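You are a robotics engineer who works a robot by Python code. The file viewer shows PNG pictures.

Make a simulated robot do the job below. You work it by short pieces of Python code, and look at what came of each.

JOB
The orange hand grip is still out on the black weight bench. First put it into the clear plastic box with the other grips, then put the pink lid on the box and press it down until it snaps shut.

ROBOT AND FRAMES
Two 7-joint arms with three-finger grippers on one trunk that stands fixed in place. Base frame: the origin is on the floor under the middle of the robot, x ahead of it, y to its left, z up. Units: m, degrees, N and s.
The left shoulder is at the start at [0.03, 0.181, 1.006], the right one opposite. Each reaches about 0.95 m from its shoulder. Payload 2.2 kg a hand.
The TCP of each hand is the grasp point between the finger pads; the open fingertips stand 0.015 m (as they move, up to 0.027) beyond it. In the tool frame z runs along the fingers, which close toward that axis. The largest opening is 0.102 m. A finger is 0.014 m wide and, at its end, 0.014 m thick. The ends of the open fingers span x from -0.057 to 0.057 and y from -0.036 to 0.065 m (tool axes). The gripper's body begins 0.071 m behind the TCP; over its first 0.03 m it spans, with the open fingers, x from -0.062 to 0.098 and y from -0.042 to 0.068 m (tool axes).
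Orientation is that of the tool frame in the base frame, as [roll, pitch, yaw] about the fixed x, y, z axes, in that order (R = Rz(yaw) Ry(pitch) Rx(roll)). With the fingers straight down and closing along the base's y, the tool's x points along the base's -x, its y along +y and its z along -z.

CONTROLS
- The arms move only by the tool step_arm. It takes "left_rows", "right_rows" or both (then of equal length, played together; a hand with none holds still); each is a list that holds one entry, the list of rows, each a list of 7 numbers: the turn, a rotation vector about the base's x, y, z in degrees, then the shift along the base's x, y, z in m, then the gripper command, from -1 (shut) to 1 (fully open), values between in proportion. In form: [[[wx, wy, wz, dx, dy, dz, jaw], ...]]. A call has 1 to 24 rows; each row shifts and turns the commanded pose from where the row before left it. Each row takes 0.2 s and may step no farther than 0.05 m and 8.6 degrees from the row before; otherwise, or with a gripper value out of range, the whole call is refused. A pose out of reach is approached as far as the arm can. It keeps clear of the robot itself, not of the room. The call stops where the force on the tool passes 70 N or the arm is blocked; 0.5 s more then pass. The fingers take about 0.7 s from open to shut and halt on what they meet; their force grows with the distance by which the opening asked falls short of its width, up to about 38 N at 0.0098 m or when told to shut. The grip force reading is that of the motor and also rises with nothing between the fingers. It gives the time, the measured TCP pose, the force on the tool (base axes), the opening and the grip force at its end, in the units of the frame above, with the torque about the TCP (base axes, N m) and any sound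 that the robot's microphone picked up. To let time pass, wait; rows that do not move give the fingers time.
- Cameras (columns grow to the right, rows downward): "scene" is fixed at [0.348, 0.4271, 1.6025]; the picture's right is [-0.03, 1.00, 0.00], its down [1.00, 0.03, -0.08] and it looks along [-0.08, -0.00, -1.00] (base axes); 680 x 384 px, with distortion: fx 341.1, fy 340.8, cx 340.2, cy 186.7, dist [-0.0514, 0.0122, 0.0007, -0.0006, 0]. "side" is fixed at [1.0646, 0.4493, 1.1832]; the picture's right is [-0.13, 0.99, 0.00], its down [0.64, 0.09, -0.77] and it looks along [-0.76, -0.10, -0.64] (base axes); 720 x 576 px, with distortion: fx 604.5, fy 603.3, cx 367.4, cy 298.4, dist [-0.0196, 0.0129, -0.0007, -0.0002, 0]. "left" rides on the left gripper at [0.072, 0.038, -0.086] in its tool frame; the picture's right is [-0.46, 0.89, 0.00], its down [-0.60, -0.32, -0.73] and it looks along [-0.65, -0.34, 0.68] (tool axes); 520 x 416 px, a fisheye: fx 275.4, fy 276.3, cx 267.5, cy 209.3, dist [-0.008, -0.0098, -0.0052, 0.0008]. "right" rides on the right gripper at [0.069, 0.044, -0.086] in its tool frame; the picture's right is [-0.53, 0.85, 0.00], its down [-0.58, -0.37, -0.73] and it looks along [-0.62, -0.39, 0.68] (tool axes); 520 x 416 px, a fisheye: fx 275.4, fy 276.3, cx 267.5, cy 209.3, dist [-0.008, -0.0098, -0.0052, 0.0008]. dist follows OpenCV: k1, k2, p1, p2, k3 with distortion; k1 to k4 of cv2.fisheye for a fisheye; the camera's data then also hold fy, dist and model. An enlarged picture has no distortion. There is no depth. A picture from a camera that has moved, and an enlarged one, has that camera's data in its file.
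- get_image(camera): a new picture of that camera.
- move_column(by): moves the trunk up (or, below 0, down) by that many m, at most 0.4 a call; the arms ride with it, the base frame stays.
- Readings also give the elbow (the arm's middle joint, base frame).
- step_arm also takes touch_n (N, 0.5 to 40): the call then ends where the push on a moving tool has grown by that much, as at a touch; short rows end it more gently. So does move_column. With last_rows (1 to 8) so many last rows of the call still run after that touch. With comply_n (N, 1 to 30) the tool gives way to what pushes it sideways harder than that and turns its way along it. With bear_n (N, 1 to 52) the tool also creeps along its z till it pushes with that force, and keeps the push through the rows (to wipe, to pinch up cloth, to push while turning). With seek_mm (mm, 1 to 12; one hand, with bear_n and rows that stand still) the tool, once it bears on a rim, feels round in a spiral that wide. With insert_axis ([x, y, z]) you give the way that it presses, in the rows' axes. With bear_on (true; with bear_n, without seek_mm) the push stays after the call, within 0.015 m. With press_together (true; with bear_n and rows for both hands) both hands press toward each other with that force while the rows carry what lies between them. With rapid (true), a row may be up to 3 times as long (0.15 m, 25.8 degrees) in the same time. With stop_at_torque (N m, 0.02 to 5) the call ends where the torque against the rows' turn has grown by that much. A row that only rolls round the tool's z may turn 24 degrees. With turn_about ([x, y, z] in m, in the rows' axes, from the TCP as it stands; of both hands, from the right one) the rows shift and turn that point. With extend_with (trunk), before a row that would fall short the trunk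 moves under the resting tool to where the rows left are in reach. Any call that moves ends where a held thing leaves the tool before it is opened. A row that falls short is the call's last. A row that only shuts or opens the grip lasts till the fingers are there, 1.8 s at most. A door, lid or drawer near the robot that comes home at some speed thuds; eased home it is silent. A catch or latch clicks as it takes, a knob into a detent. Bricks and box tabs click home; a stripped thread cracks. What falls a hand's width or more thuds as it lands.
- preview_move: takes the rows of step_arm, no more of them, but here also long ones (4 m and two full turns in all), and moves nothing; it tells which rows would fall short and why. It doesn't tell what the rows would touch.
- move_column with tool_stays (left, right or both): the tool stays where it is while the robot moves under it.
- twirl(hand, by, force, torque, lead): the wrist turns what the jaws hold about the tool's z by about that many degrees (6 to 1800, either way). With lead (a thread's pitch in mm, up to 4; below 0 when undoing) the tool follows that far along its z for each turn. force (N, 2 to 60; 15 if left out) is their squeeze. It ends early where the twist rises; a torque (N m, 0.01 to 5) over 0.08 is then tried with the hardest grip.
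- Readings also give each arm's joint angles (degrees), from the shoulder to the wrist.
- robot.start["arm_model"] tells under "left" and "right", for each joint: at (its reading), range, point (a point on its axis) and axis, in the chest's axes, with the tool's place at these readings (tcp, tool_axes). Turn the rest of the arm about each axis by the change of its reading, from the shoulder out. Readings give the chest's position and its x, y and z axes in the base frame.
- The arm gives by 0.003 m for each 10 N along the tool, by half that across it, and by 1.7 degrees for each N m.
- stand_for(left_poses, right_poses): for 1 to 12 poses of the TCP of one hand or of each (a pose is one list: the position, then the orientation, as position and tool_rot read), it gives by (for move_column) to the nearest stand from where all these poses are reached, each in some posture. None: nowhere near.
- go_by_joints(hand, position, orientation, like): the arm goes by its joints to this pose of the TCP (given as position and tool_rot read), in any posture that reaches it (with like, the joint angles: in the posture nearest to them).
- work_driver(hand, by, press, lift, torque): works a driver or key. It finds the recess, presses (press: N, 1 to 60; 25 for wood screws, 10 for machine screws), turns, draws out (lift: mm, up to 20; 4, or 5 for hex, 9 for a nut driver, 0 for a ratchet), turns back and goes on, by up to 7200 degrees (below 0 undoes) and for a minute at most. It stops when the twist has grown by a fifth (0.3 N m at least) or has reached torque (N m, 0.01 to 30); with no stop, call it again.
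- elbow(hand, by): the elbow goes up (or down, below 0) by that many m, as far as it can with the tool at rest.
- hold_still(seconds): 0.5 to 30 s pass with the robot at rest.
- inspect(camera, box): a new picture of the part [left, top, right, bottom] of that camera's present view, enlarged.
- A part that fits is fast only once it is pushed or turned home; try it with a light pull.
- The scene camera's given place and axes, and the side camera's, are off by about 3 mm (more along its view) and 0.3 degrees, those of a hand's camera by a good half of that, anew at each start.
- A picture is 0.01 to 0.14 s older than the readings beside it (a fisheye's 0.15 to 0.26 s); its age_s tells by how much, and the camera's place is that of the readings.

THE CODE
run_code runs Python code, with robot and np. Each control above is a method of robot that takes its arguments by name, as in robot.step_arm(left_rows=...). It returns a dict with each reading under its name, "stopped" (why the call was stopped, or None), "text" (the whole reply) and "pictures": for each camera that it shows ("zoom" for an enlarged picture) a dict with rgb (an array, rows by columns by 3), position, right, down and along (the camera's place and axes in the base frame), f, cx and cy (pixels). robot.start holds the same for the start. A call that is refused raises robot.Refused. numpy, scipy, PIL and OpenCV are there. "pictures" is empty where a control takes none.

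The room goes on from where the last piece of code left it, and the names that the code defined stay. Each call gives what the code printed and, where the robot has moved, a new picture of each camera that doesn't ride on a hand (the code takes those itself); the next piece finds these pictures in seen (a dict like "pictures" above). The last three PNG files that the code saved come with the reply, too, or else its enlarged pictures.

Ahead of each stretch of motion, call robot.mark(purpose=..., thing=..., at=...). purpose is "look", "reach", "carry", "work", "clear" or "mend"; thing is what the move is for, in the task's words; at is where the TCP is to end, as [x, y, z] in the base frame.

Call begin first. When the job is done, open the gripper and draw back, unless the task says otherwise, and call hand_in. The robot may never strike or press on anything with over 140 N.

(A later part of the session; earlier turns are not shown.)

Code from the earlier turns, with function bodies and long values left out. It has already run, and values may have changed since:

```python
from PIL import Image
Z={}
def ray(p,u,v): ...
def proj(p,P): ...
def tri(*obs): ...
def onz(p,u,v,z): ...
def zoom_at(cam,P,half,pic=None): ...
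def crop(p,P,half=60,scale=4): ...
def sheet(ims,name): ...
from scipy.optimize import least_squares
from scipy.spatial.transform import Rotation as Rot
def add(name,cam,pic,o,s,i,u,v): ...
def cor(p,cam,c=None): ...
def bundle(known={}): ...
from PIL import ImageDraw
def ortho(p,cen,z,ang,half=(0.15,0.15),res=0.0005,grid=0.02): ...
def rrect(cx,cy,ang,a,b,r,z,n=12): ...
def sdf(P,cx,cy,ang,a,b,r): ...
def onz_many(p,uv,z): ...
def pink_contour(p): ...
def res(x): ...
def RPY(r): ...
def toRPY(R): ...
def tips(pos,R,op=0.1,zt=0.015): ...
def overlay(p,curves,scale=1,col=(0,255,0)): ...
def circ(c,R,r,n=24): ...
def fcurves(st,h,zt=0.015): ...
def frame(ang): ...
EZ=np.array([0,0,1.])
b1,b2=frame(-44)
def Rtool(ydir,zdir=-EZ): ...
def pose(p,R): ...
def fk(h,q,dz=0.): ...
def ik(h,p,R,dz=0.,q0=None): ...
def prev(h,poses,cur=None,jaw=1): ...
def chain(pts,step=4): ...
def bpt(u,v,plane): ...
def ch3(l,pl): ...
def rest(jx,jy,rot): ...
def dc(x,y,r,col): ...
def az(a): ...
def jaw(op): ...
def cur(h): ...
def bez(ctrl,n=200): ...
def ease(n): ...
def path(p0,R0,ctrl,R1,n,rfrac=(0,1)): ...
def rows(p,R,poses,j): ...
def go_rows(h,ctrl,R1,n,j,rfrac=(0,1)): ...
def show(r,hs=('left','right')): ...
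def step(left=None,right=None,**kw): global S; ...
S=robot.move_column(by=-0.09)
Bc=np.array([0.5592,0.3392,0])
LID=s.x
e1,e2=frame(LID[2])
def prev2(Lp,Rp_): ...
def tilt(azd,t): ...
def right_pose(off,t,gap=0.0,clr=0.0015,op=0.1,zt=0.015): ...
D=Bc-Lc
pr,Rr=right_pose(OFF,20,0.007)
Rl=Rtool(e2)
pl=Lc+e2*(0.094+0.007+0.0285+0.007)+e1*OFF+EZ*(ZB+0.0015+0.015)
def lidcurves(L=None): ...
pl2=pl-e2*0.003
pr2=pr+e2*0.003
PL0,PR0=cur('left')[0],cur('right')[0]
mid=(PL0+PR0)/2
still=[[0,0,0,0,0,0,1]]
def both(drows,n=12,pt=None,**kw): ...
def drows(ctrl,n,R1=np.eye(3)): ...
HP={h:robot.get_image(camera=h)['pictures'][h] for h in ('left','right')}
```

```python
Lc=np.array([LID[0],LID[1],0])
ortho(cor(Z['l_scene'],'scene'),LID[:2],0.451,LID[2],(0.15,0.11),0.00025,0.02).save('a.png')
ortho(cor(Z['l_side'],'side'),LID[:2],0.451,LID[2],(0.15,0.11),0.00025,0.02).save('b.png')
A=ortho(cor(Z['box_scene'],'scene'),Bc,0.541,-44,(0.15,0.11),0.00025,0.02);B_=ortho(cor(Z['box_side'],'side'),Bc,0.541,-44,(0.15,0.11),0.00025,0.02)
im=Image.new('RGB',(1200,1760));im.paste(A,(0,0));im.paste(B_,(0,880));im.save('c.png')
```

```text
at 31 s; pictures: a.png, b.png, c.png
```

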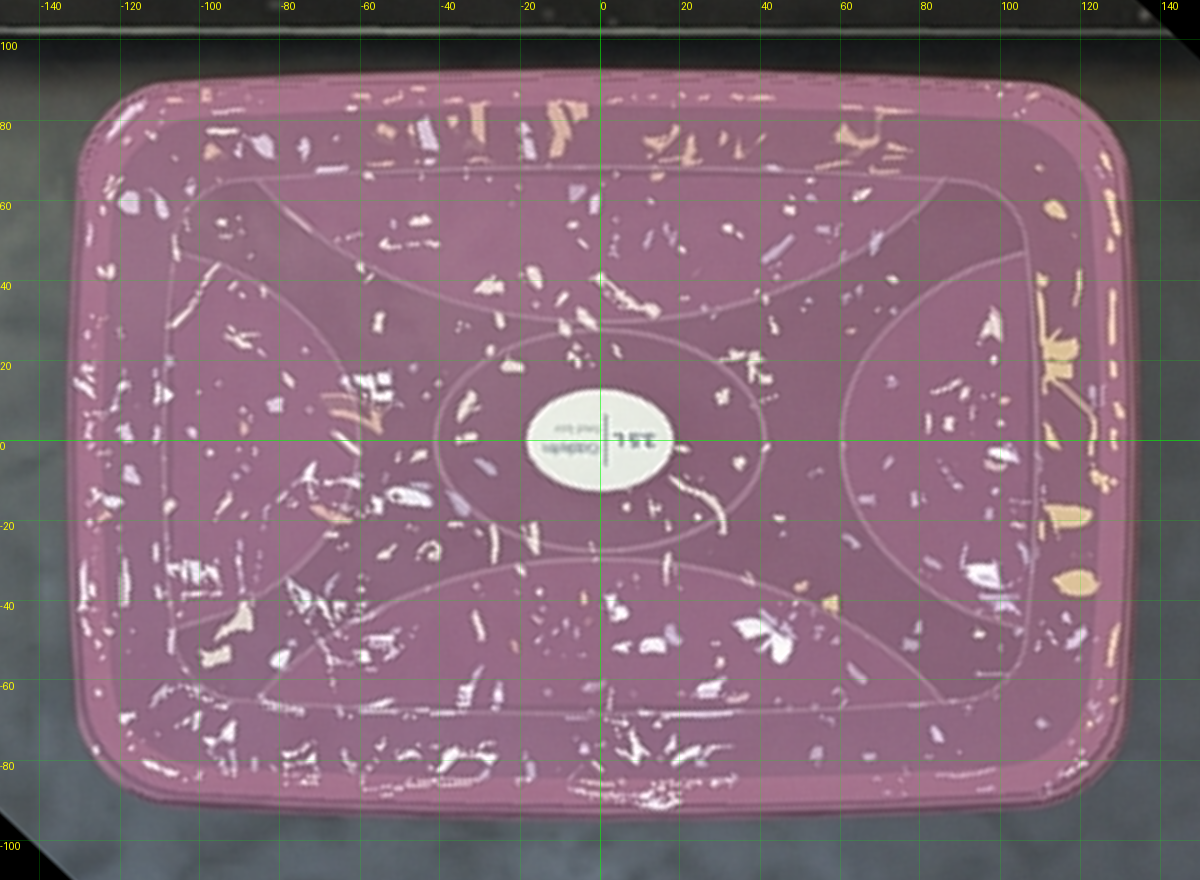

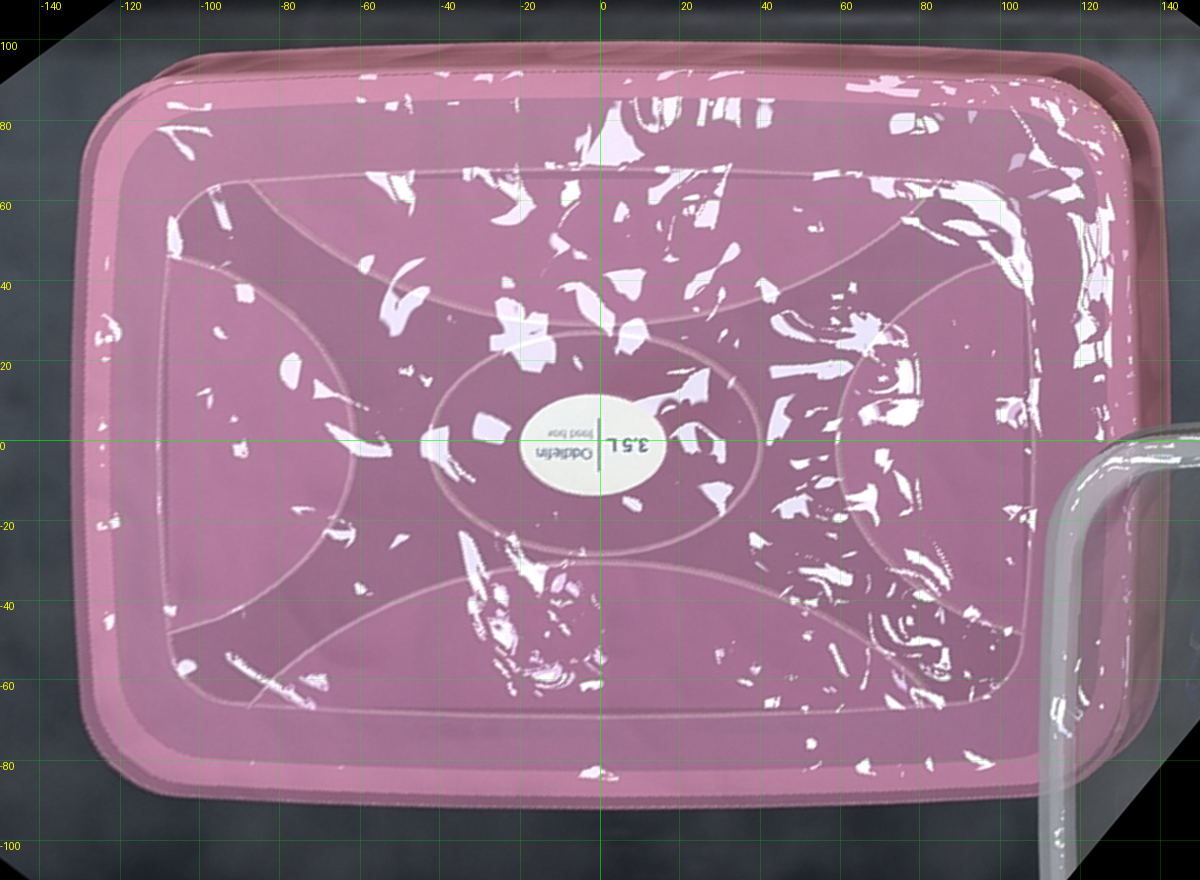

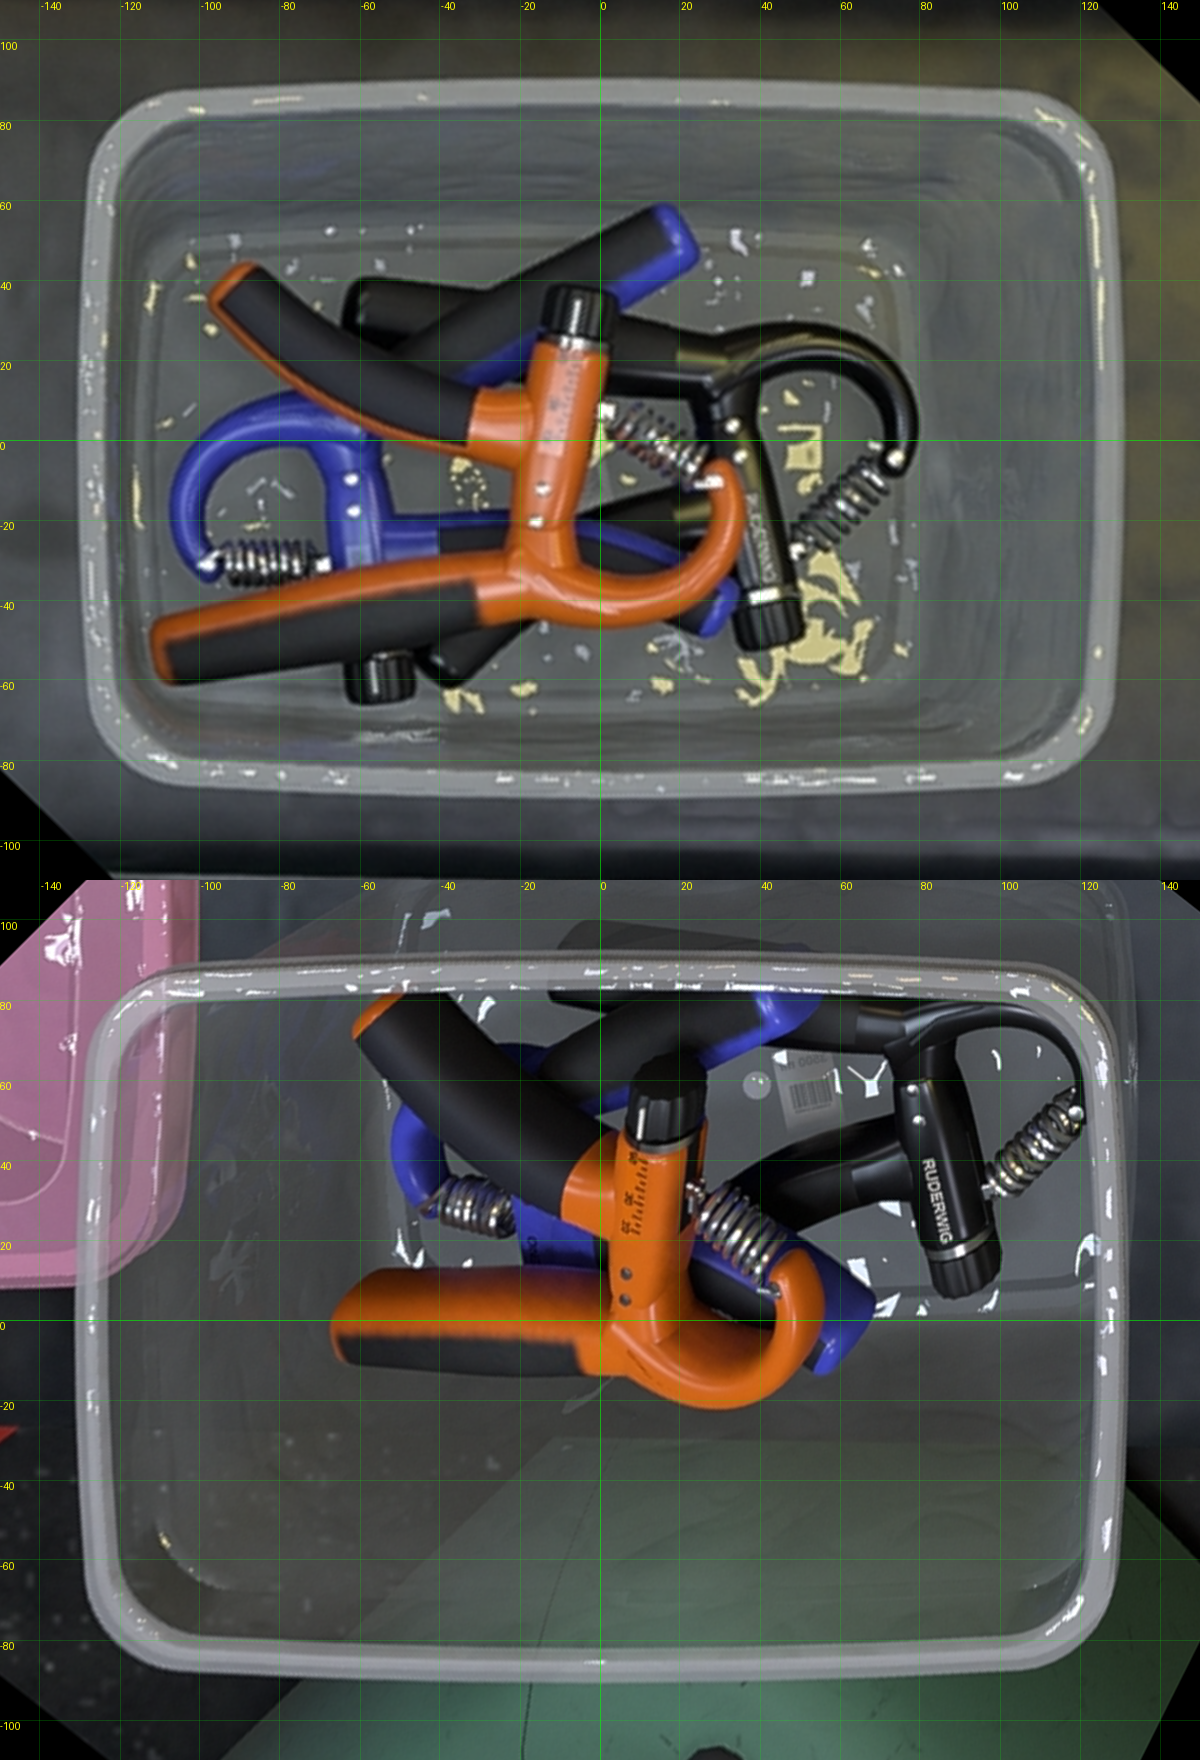

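```python
from scipy import ndimage as ndi
Bc=Bc+0.0004*b1+0.0003*b2;ZR=0.5418
T=np.array(ortho(cor(Z['l_scene'],'scene'),LID[:2],0.452,LID[2],(0.15,0.11),0.00025,0)).astype(float)[1:,1:,1]
T=np.sort([T,T[::-1],T[:,::-1],T[::-1,::-1]],0)[:2].mean(0)
H=ndi.gaussian_filter(T,1.5)-ndi.gaussian_filter(T,6)
def samp(u,v): return ndi.map_coordinates(H,[439-v*4,599+u*4],order=1)
pts=[]
def ridge(u,v,nu,nv,w=3):
    s=np.linspace(-w,w,61);y=samp(u+s*nu,v+s*nv);k=np.argmax(y);return u+s[k]*nu,v+s[k]*nv
def addcurve(P):
    P=np.array(P);t=np.gradient(ndi.gaussian_filter1d(P,1,axis=0,mode='nearest'),axis=0);t/=np.linalg.norm(t,axis=1)[:,None]
    for sx in (1,-1):
        for sy in (1,-1):
            for p,tt in zip(P,t): pts.append([sx*p[0],sy*p[1],-sx*tt[1],sy*tt[0]])
addcurve([ridge(41.2*np.cos(t),27.6*np.sin(t),np.cos(t),np.sin(t),1.5) for t in np.radians(np.arange(3,58,5))])
addcurve([ridge(u,np.interp(u,[20,40,60,80],[31,35.5,44.5,58.5]),0,1) for u in np.arange(22,81,3)])
addcurve([ridge(np.interp(v,[0,10,20,30,40],[60.3,61.5,66,74,88]),v,1,0) for v in np.arange(1,42,2.5)])
addcurve([ridge(u,67.5,0,1) for u in np.arange(2,80,3)])
addcurve([ridge(108,v,1,0) for v in np.arange(2,43,3)])
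RP=np.array(pts);RP[:,:2]/=1000
def lidT(x): return x[:3],Rot.from_euler('z',x[5],degrees=True).as_matrix()@Rot.from_rotvec(np.radians([x[3],x[4],0])).as_matrix()
def fit_lid(pics,x0,ws=(5,3,1.5,1.2),name='a.png'):
    x=np.array(x0,float)
    Hs=[]
    for p in pics:
        im=p['rgb'].astype(float);g=im[...,1];sc_=p['f']/np.linalg.norm(x[:3]-p['position'])/1000
        ok=(im[...,0]-im[...,1]>22)&(im[...,2]-im[...,1]>12)&(g<175)
        ok=ndi.binary_erosion(ok,iterations=max(1,int(1.5*sc_)))
        Hs.append((ndi.gaussian_filter(g,0.3*sc_)-ndi.gaussian_filter(g*ok,1.2*sc_)/np.maximum(ndi.gaussian_filter(ok*1.,1.2*sc_),1e-3))*ok)
    for w in ws:
        c,R=lidT(x);M=[]
        s=np.linspace(-w,w,81)/1000
        for p,Hh in zip(pics,Hs):
            Q=RP[:,None,:2]+s[None,:,None]*RP[:,None,2:]
            uv=proj(p,(c+Q.reshape(-1,2)@R[:,:2].T)).reshape(len(RP),-1,2)
            y=ndi.map_coordinates(Hh,[uv[...,1],uv[...,0]],order=3);k=y.argmax(1);good=(y.max(1)>3)&(k>2)&(k<78)
            m=uv[np.arange(len(RP)),k][good]
            d=((m[:,0]-p['cx'])/p['f'])[:,None]*p['right']+((m[:,1]-p['cy'])/p['f'])[:,None]*p['down']+p['along']
            M.append((p['position'],d,RP[good],m))
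        def f(x):
            c,R=lidT(x);r=[]
            for o,d,rp,_ in M:
                P=o+d*(((c-o)@R[:,2])/(d@R[:,2]))[:,None];q=(P-c)@R[:,:2];r.append(((q-rp[:,:2])*rp[:,2:]).sum(1))
            return np.concatenate(r)*1000
        so=least_squares(f,x,loss='cauchy',f_scale=w/6,x_scale=[.001,.001,.001,.5,.5,.5]);x=so.x
    ims=[]
    for p,m in zip(pics,M):
        c,R=lidT(x);im=overlay(p,[],2);d=ImageDraw.Draw(im)
        for u,v in proj(p,c+RP[:,:2]@R[:,:2].T)*2+.5: d.ellipse([u-1,v-1,u+1,v+1],fill=(0,255,0))
        ims.append(im)
    if name: sheet(ims,name)
    print('n',[len(m[1]) for m in M],'med',round(float(np.median(np.abs(so.fun))),3),'x',x,'| rel box mm',np.round([(x[:3]-Bc)@b1*1000,(x[:3]-Bc)@b2*1000,(x[2]-ZR)*1000],2))
    return x
X0=fit_lid([cor(Z['l_scene'],'scene'),cor(Z['l_side'],'side')],[*LID[:2],0.452,0,0,LID[2]],name=None)
fit_lid([cor(Z['l_side'],'side')],X0,name=None)
Z['d_scene']=robot.inspect(camera='scene', box=[330,172,442,274])['pictures']['zoom']
X1=fit_lid([cor(Z['d_scene'],'scene'),cor(Z['d_side'],'side')],X0+[0.001,-0.001,0.0185,2.2,0,0])
fit_lid([cor(Z['d_side'],'side')],X1,name=None)
```

```text
n [299, 252] med 0.119 x [  0.3732   0.5748   0.4524   0.0578   0.0339 -45.0685] | rel box mm [-297.87   39.96  -89.4 ]
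n [253] med 0.091 x [  0.3744   0.5747   0.4537   0.1661  -0.1153 -44.9916] | rel box mm [-296.96   40.76  -88.07]
n [142, 229] med 0.12 x [  0.3753   0.5727   0.4719   2.8384  -0.0791 -45.5802] | rel box mm [-294.95   39.91  -69.87]
n [231] med 0.097 x [  0.3763   0.5727   0.473    2.935   -0.1977 -45.482 ] | rel box mm [-294.16   40.56  -68.76]
at 31 s; pictures: none, as the robot has not moved
```

```python
c,R=lidT(X1)
Rgoal=Rot.from_euler('z',-44,degrees=True).as_matrix()
goal=np.array([Bc[0],Bc[1],0.570]);d=goal-c
ctrl=[EZ*0.12,EZ*0.16,d*[0.25,0.25,0]+EZ*0.14,d+EZ*0.04,d]
P=path(np.zeros(3),np.eye(3),ctrl,Rgoal@R.T,24,(0,0.6))
for p,_ in P: print(np.round([(c+p-Bc)@b1+0.134+0.131,(c+p)[2]-0.0155-ZR],3),end=' ')
rw=rows(np.zeros(3),np.eye(3),P,1)
print(np.linalg.norm(np.array(rw)[:,3:6],axis=1).max())
print(robot.preview_move(left_rows=[rw],right_rows=[rw])['text'])
```

```text
[-0.03  -0.078] [-0.03  -0.068] [-0.03  -0.056] [-0.03  -0.041] [-0.029 -0.025] [-0.027 -0.007] [-0.022  0.011] [-0.012  0.029] [0.005 0.042] [0.026 0.048] [0.048 0.052] [0.07  0.053] [0.093 0.053] [0.115 0.051] [0.137 0.05 ] [0.158 0.048] [0.178 0.045] [0.197 0.042] [0.214 0.039] [0.23  0.035] [0.243 0.03 ] [0.255 0.025] [0.262 0.019] [0.265 0.013] 0.022768539220821383
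every row is in reach
at 31 s; pictures: scene, side
```

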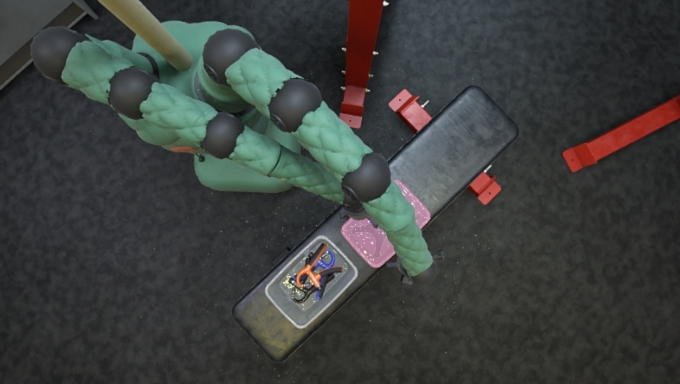

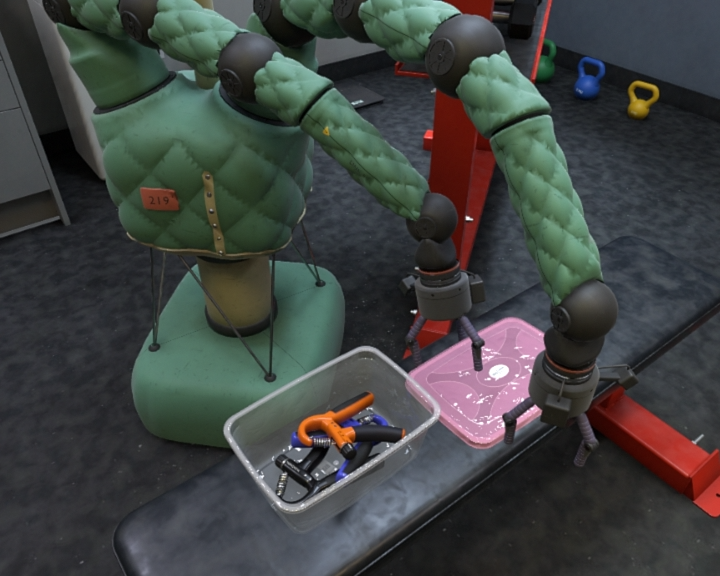

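```python
def mid_shift(x,goal,Rgoal):
    c,R=lidT(x);m=(cur('left')[0]+cur('right')[0])/2;dR=Rgoal@R.T
    return goal+dR@(m-c)-m,dR
goal=np.array([Bc[0],Bc[1],0.573]);d,dR=mid_shift(X1,goal,Rgoal)
ctrl=[EZ*0.12,EZ*0.16,d*[0.25,0.25,0]+EZ*0.14,d+EZ*0.04,d]
rw=rows(np.zeros(3),np.eye(3),path(np.zeros(3),np.eye(3),ctrl,dR,24,(0,0.6)),1)
robot.mark(purpose='carry',thing='pink lid',at=[float(x) for x in cur('left')[0]+d-[0,0,0.03]])
both(rw)
def look():
    global HP
    HP={h:robot.get_image(camera=h)['pictures'][h] for h in ('left','right')}
    Z['e_side']=robot.inspect(camera='side', box=[205,315,465,523])['pictures']['zoom']
    Z['e_scene']=robot.inspect(camera='scene', box=[255,228,367,336])['pictures']['zoom']
    sheet([overlay(HP[h],[],2) for h in ('left','right')],'b.png')
    return [cor(Z['e_scene'],'scene'),cor(Z['e_side'],'side')]
V=look()
sheet([overlay(V[1],[],2)],'a.png');sheet([overlay(V[0],[],2)],'c.png')
```

```text
t 36.1 stopped None chest z 0.9134 []
  left [0.6709, 0.408, 0.5743] [-178.0, 0.0, 136.3] F [7.4, 7.5, -0.6] T [0.11, -0.08, -0.12] op 0.0996 gf 0.1 q [21.5, 67.3, 5.8, 42.1, -20.6, 60.5, -55.5]
  right [0.533, 0.2616, 0.5865] [-171.9, 14.0, -102.2] F [-7.6, -7.8, 0.0] T [-0.17, 0.13, 0.15] op 0.1 gf 0.9 q [-36.3, 67.2, 18.8, 64.5, -28.5, 28.0, -17.4]
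left moved [ 0.2913 -0.0332  0.0953]
right moved [ 0.2972 -0.0326  0.1071]
L-R [-0.006   0.201  -0.0122]
at 36 s; pictures: scene, side, a.png, c.png
```

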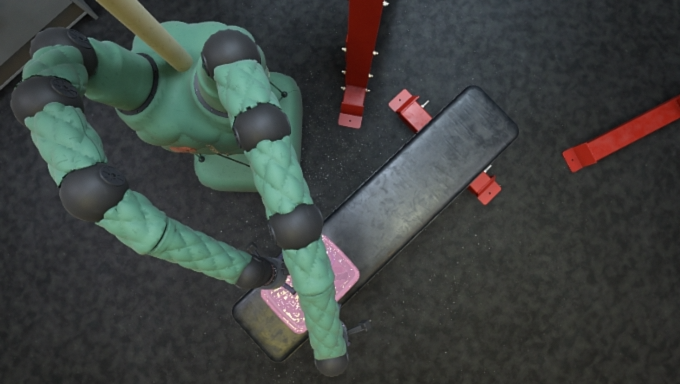

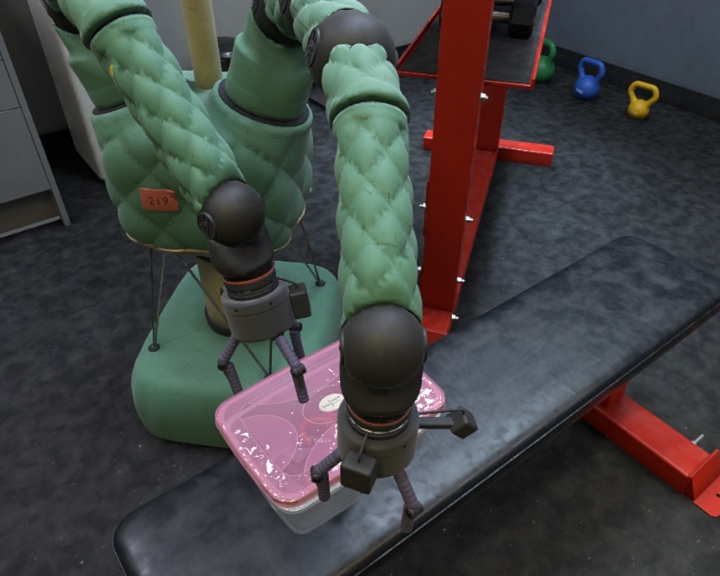

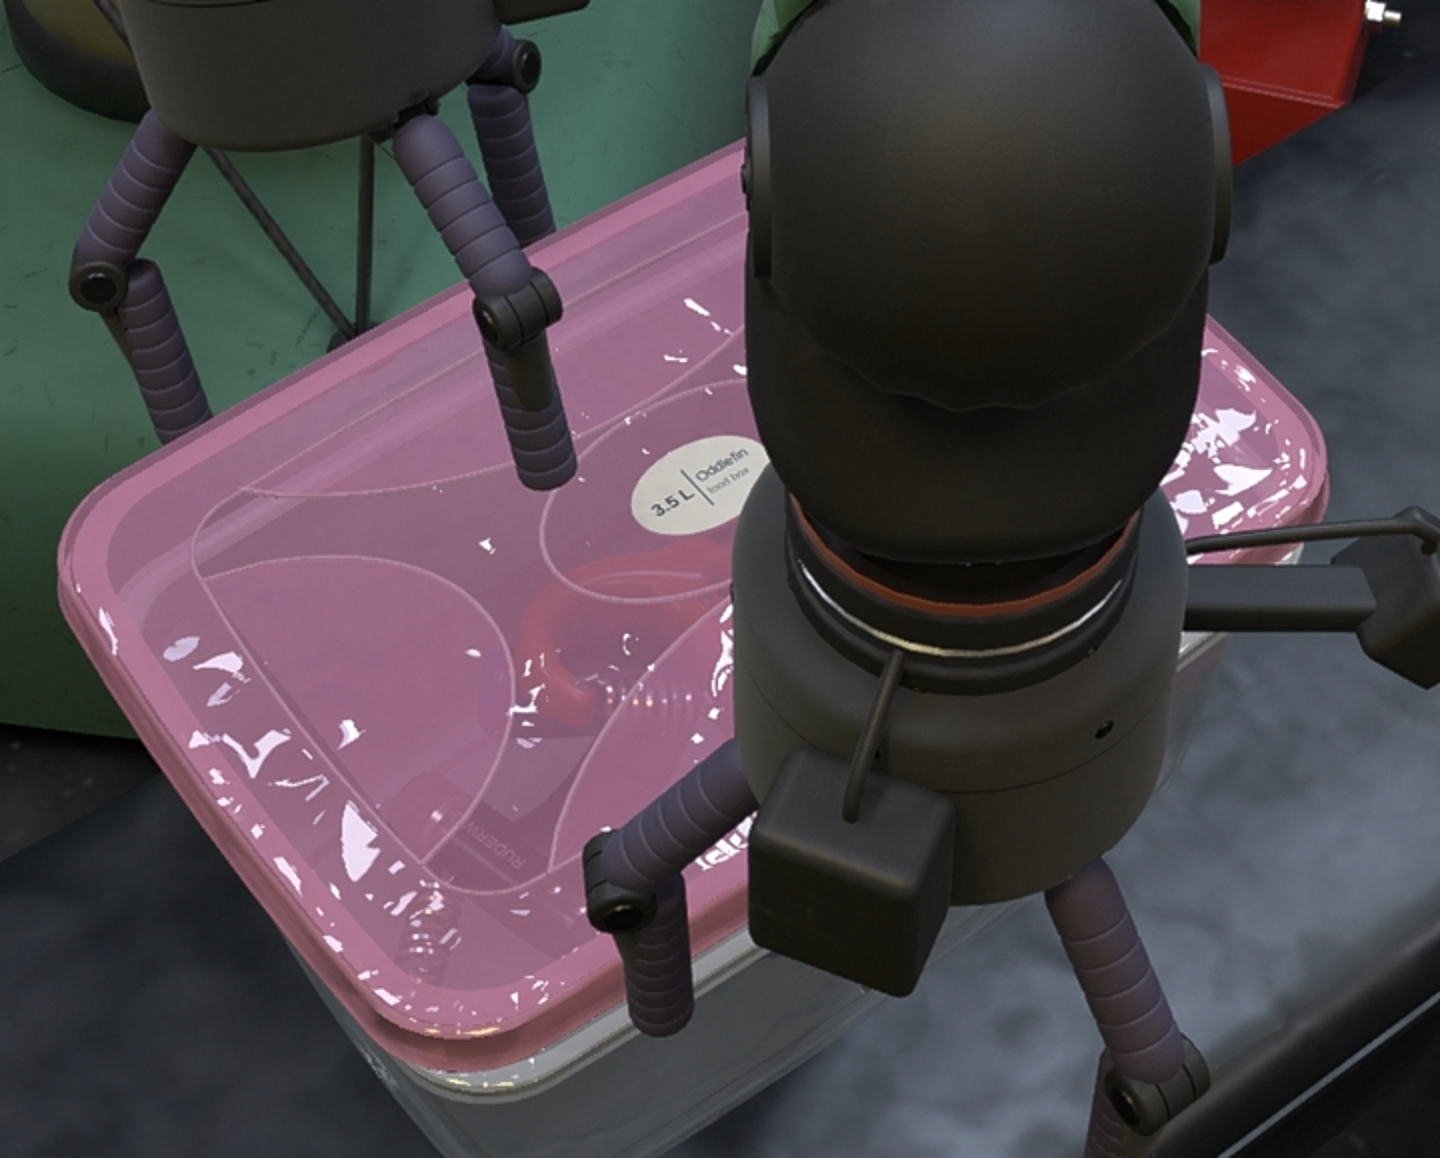

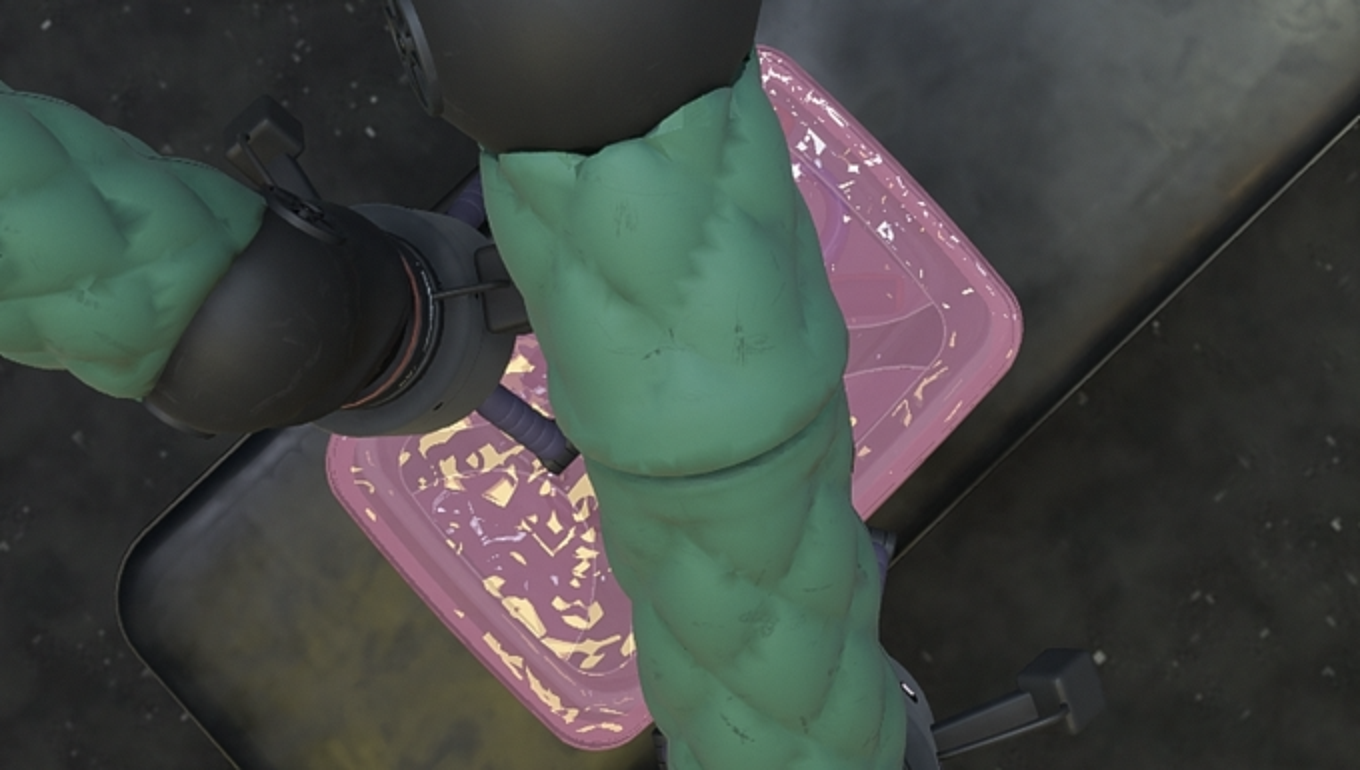

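```python
X2=fit_lid(V,[*goal,0,0,-44],name='f.png')
fit_lid(V[1:],X2,name=None)
im=Image.new('RGB',(1040,1664));im.paste(overlay(HP['left'],[],2),(0,0));im.paste(overlay(HP['right'],[],2),(0,832));im.save('b.png')
A=ortho(V[0],Bc,X2[2]-0.0014,-44,(0.15,0.11),0.00025,0.02);B_=ortho(V[1],Bc,X2[2]-0.0014,-44,(0.15,0.11),0.00025,0.02)
im=Image.new('RGB',(1200,1760));im.paste(A,(0,0));im.paste(B_,(0,880));im.save('c.png')
Image.open('f.png').resize((1800,744)).save('f.png')
```

```text
n [72, 159] med 0.091 x [  0.5606   0.3378   0.5745  -0.5573   0.3137 -44.4283] | rel box mm [ 1.59 -0.39 32.68]
n [159] med 0.087 x [  0.5619   0.3381   0.5762  -0.3217   0.125  -44.3362] | rel box mm [ 2.34  0.81 34.43]
at 36 s; pictures: b.png, c.png, f.png
```

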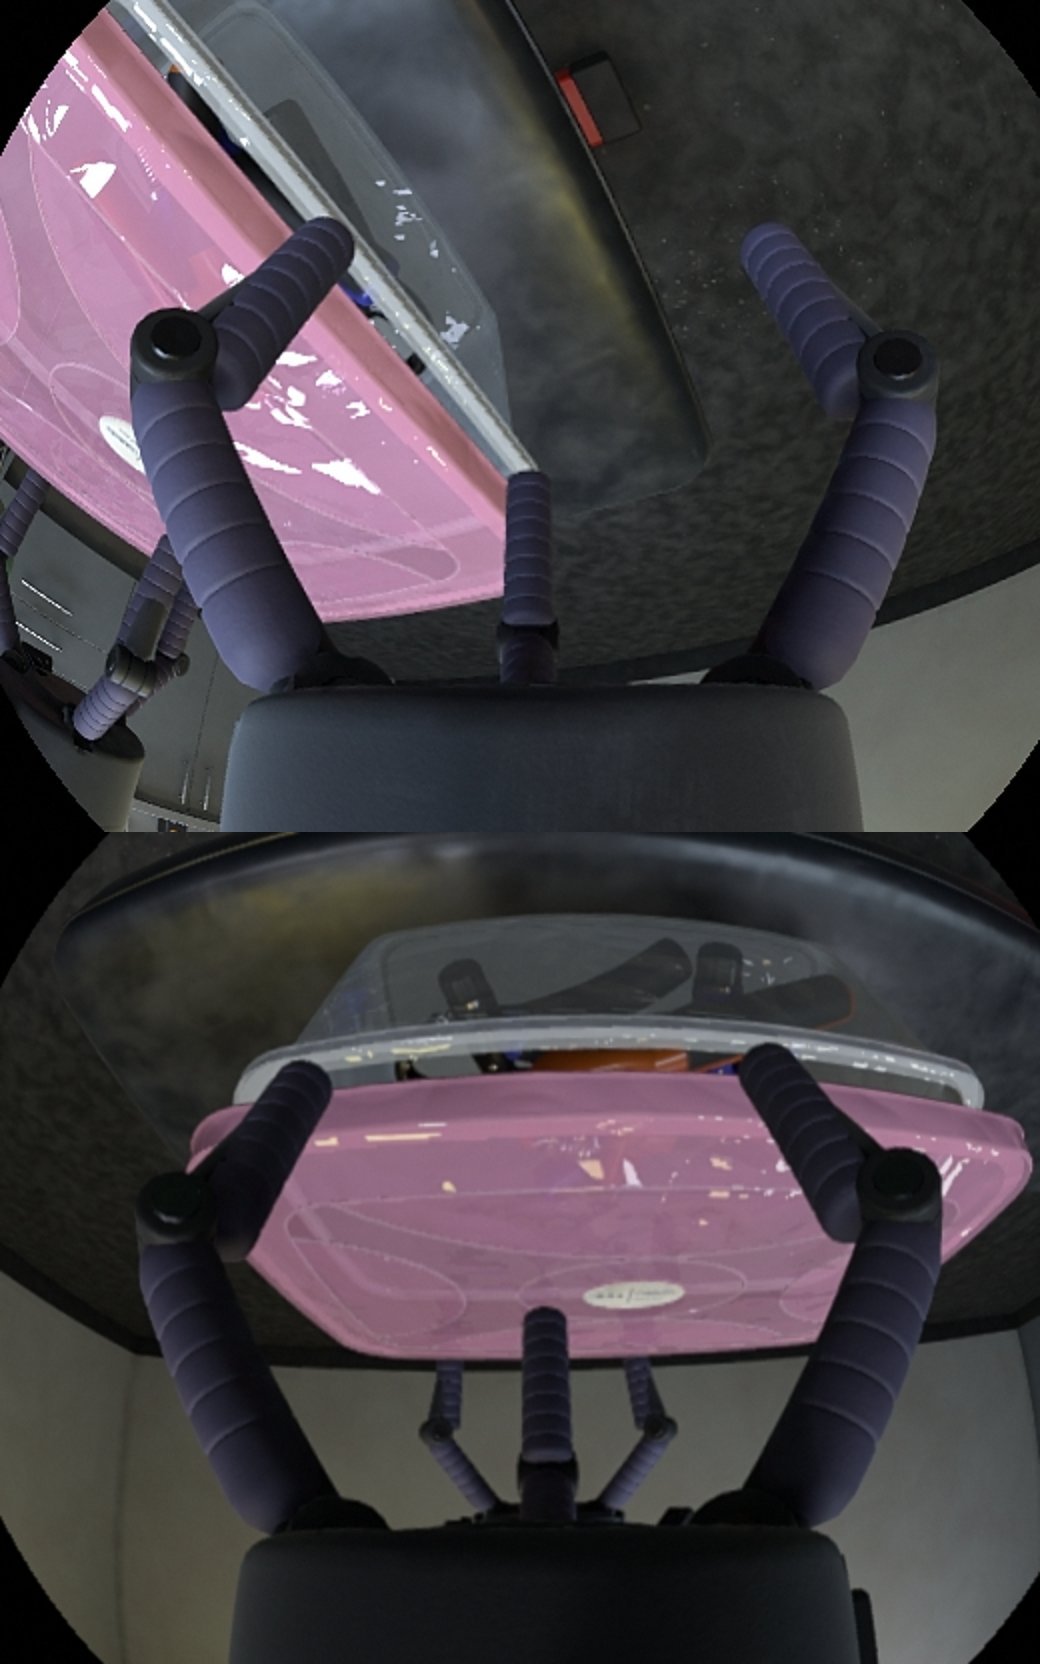

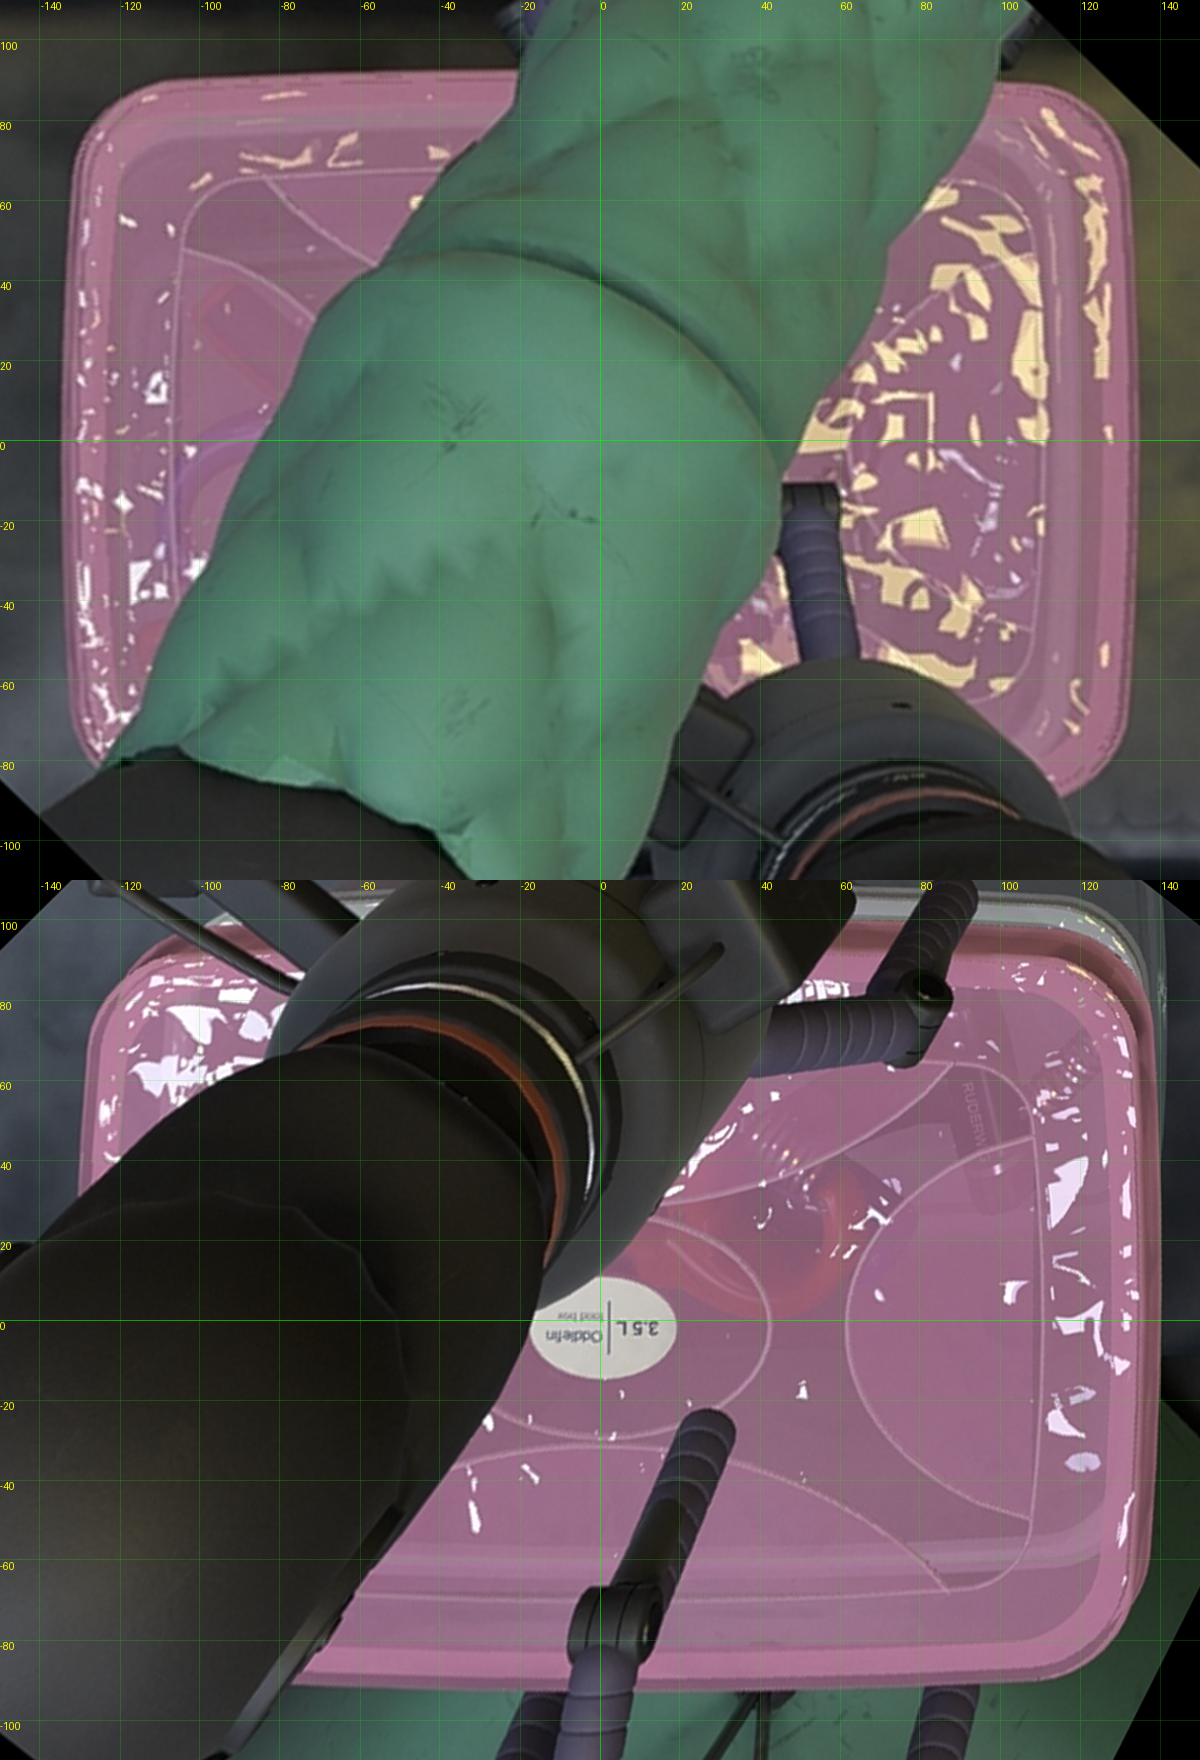

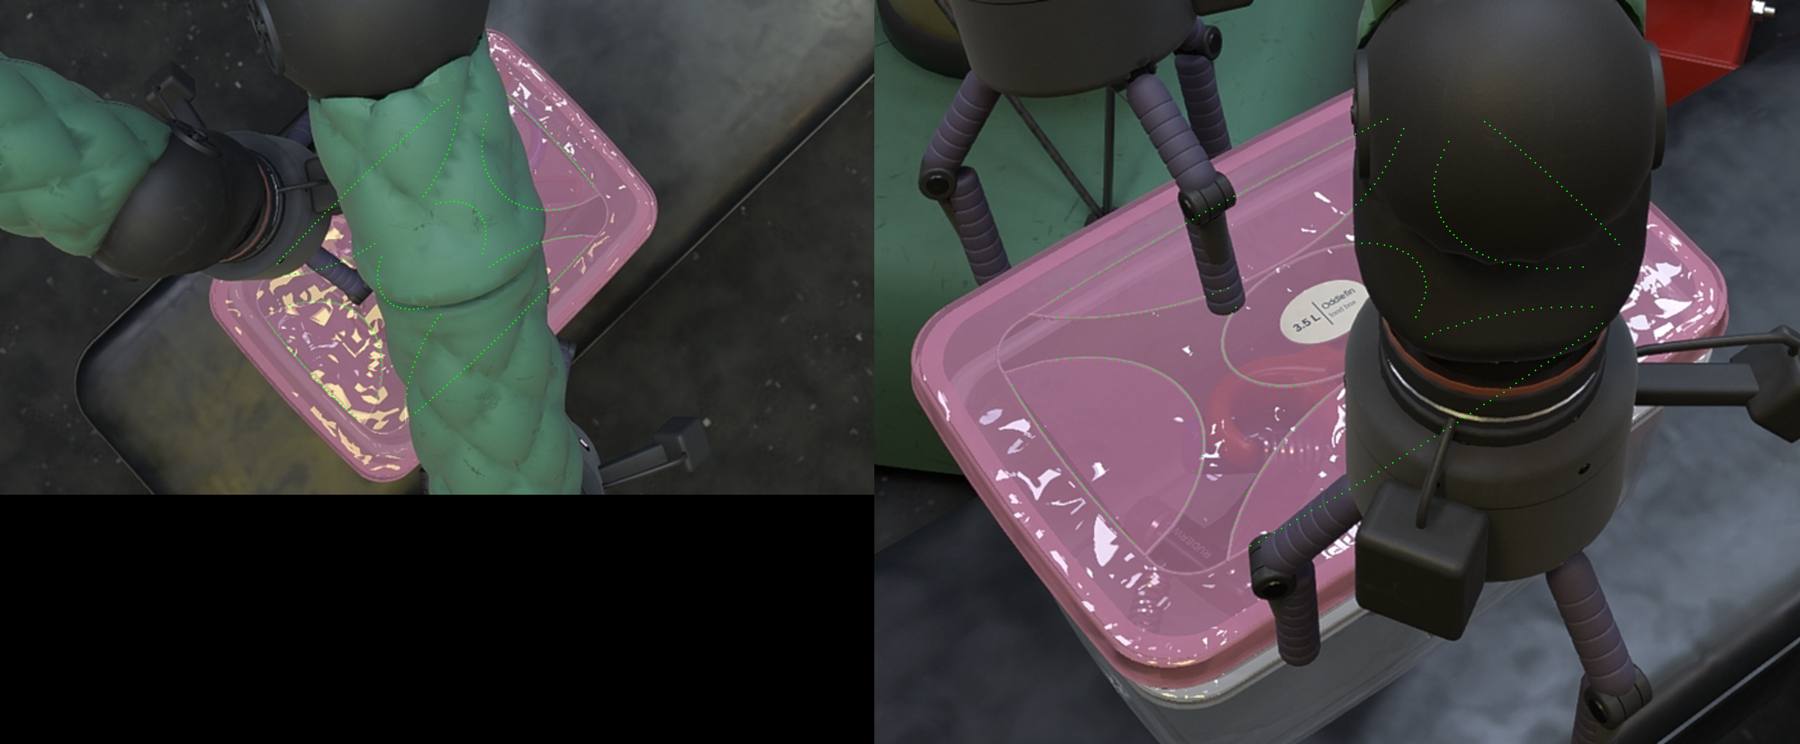

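```python
Rgoal=Rot.from_euler('z',-43.95,degrees=True).as_matrix()
goal=np.array([Bc[0],Bc[1],0.559]);d,dR=mid_shift(X2,goal,Rgoal)
rw=rows(np.zeros(3),np.eye(3),path(np.zeros(3),np.eye(3),[d*[1,1,0.4],d],dR,6,(0,0.7)),1)
both(rw)
V=look();X3=fit_lid(V,[*goal,0,0,-44],name=None)
def handsheet():
    im=Image.new('RGB',(1040,1664));im.paste(overlay(HP['left'],[],2),(0,0));im.paste(overlay(HP['right'],[],2),(0,832));im.save('b.png')
handsheet();sheet([overlay(V[1],[],2)],'a.png')
```

```text
t 37.7 stopped None chest z 0.9134 []
  left [0.6697, 0.4088, 0.5604] [-178.5, 0.6, 136.6] F [8.4, 9.9, -0.6] T [0.08, -0.13, -0.13] op 0.0996 gf 0.2 q [22.1, 67.9, 6.4, 42.1, -20.5, 58.4, -55.4]
  right [0.5327, 0.2619, 0.571] [-171.3, 14.2, -101.6] F [-8.1, -9.1, 0.0] T [-0.14, 0.17, 0.06] op 0.1 gf 1.0 q [-35.9, 68.7, 19.4, 63.4, -30.3, 26.6, -16.5]
left moved [-0.0014 -0.0003 -0.0139]
right moved [-0.0004  0.     -0.0155]
L-R [-0.007   0.2007 -0.0106]
n [72, 164] med 0.092 x [  0.5603   0.3383   0.5585  -0.1368  -0.1022 -43.9941] | rel box mm [ 0.96 -0.19 16.71]
at 38 s; pictures: scene, side, b.png, a.png
```

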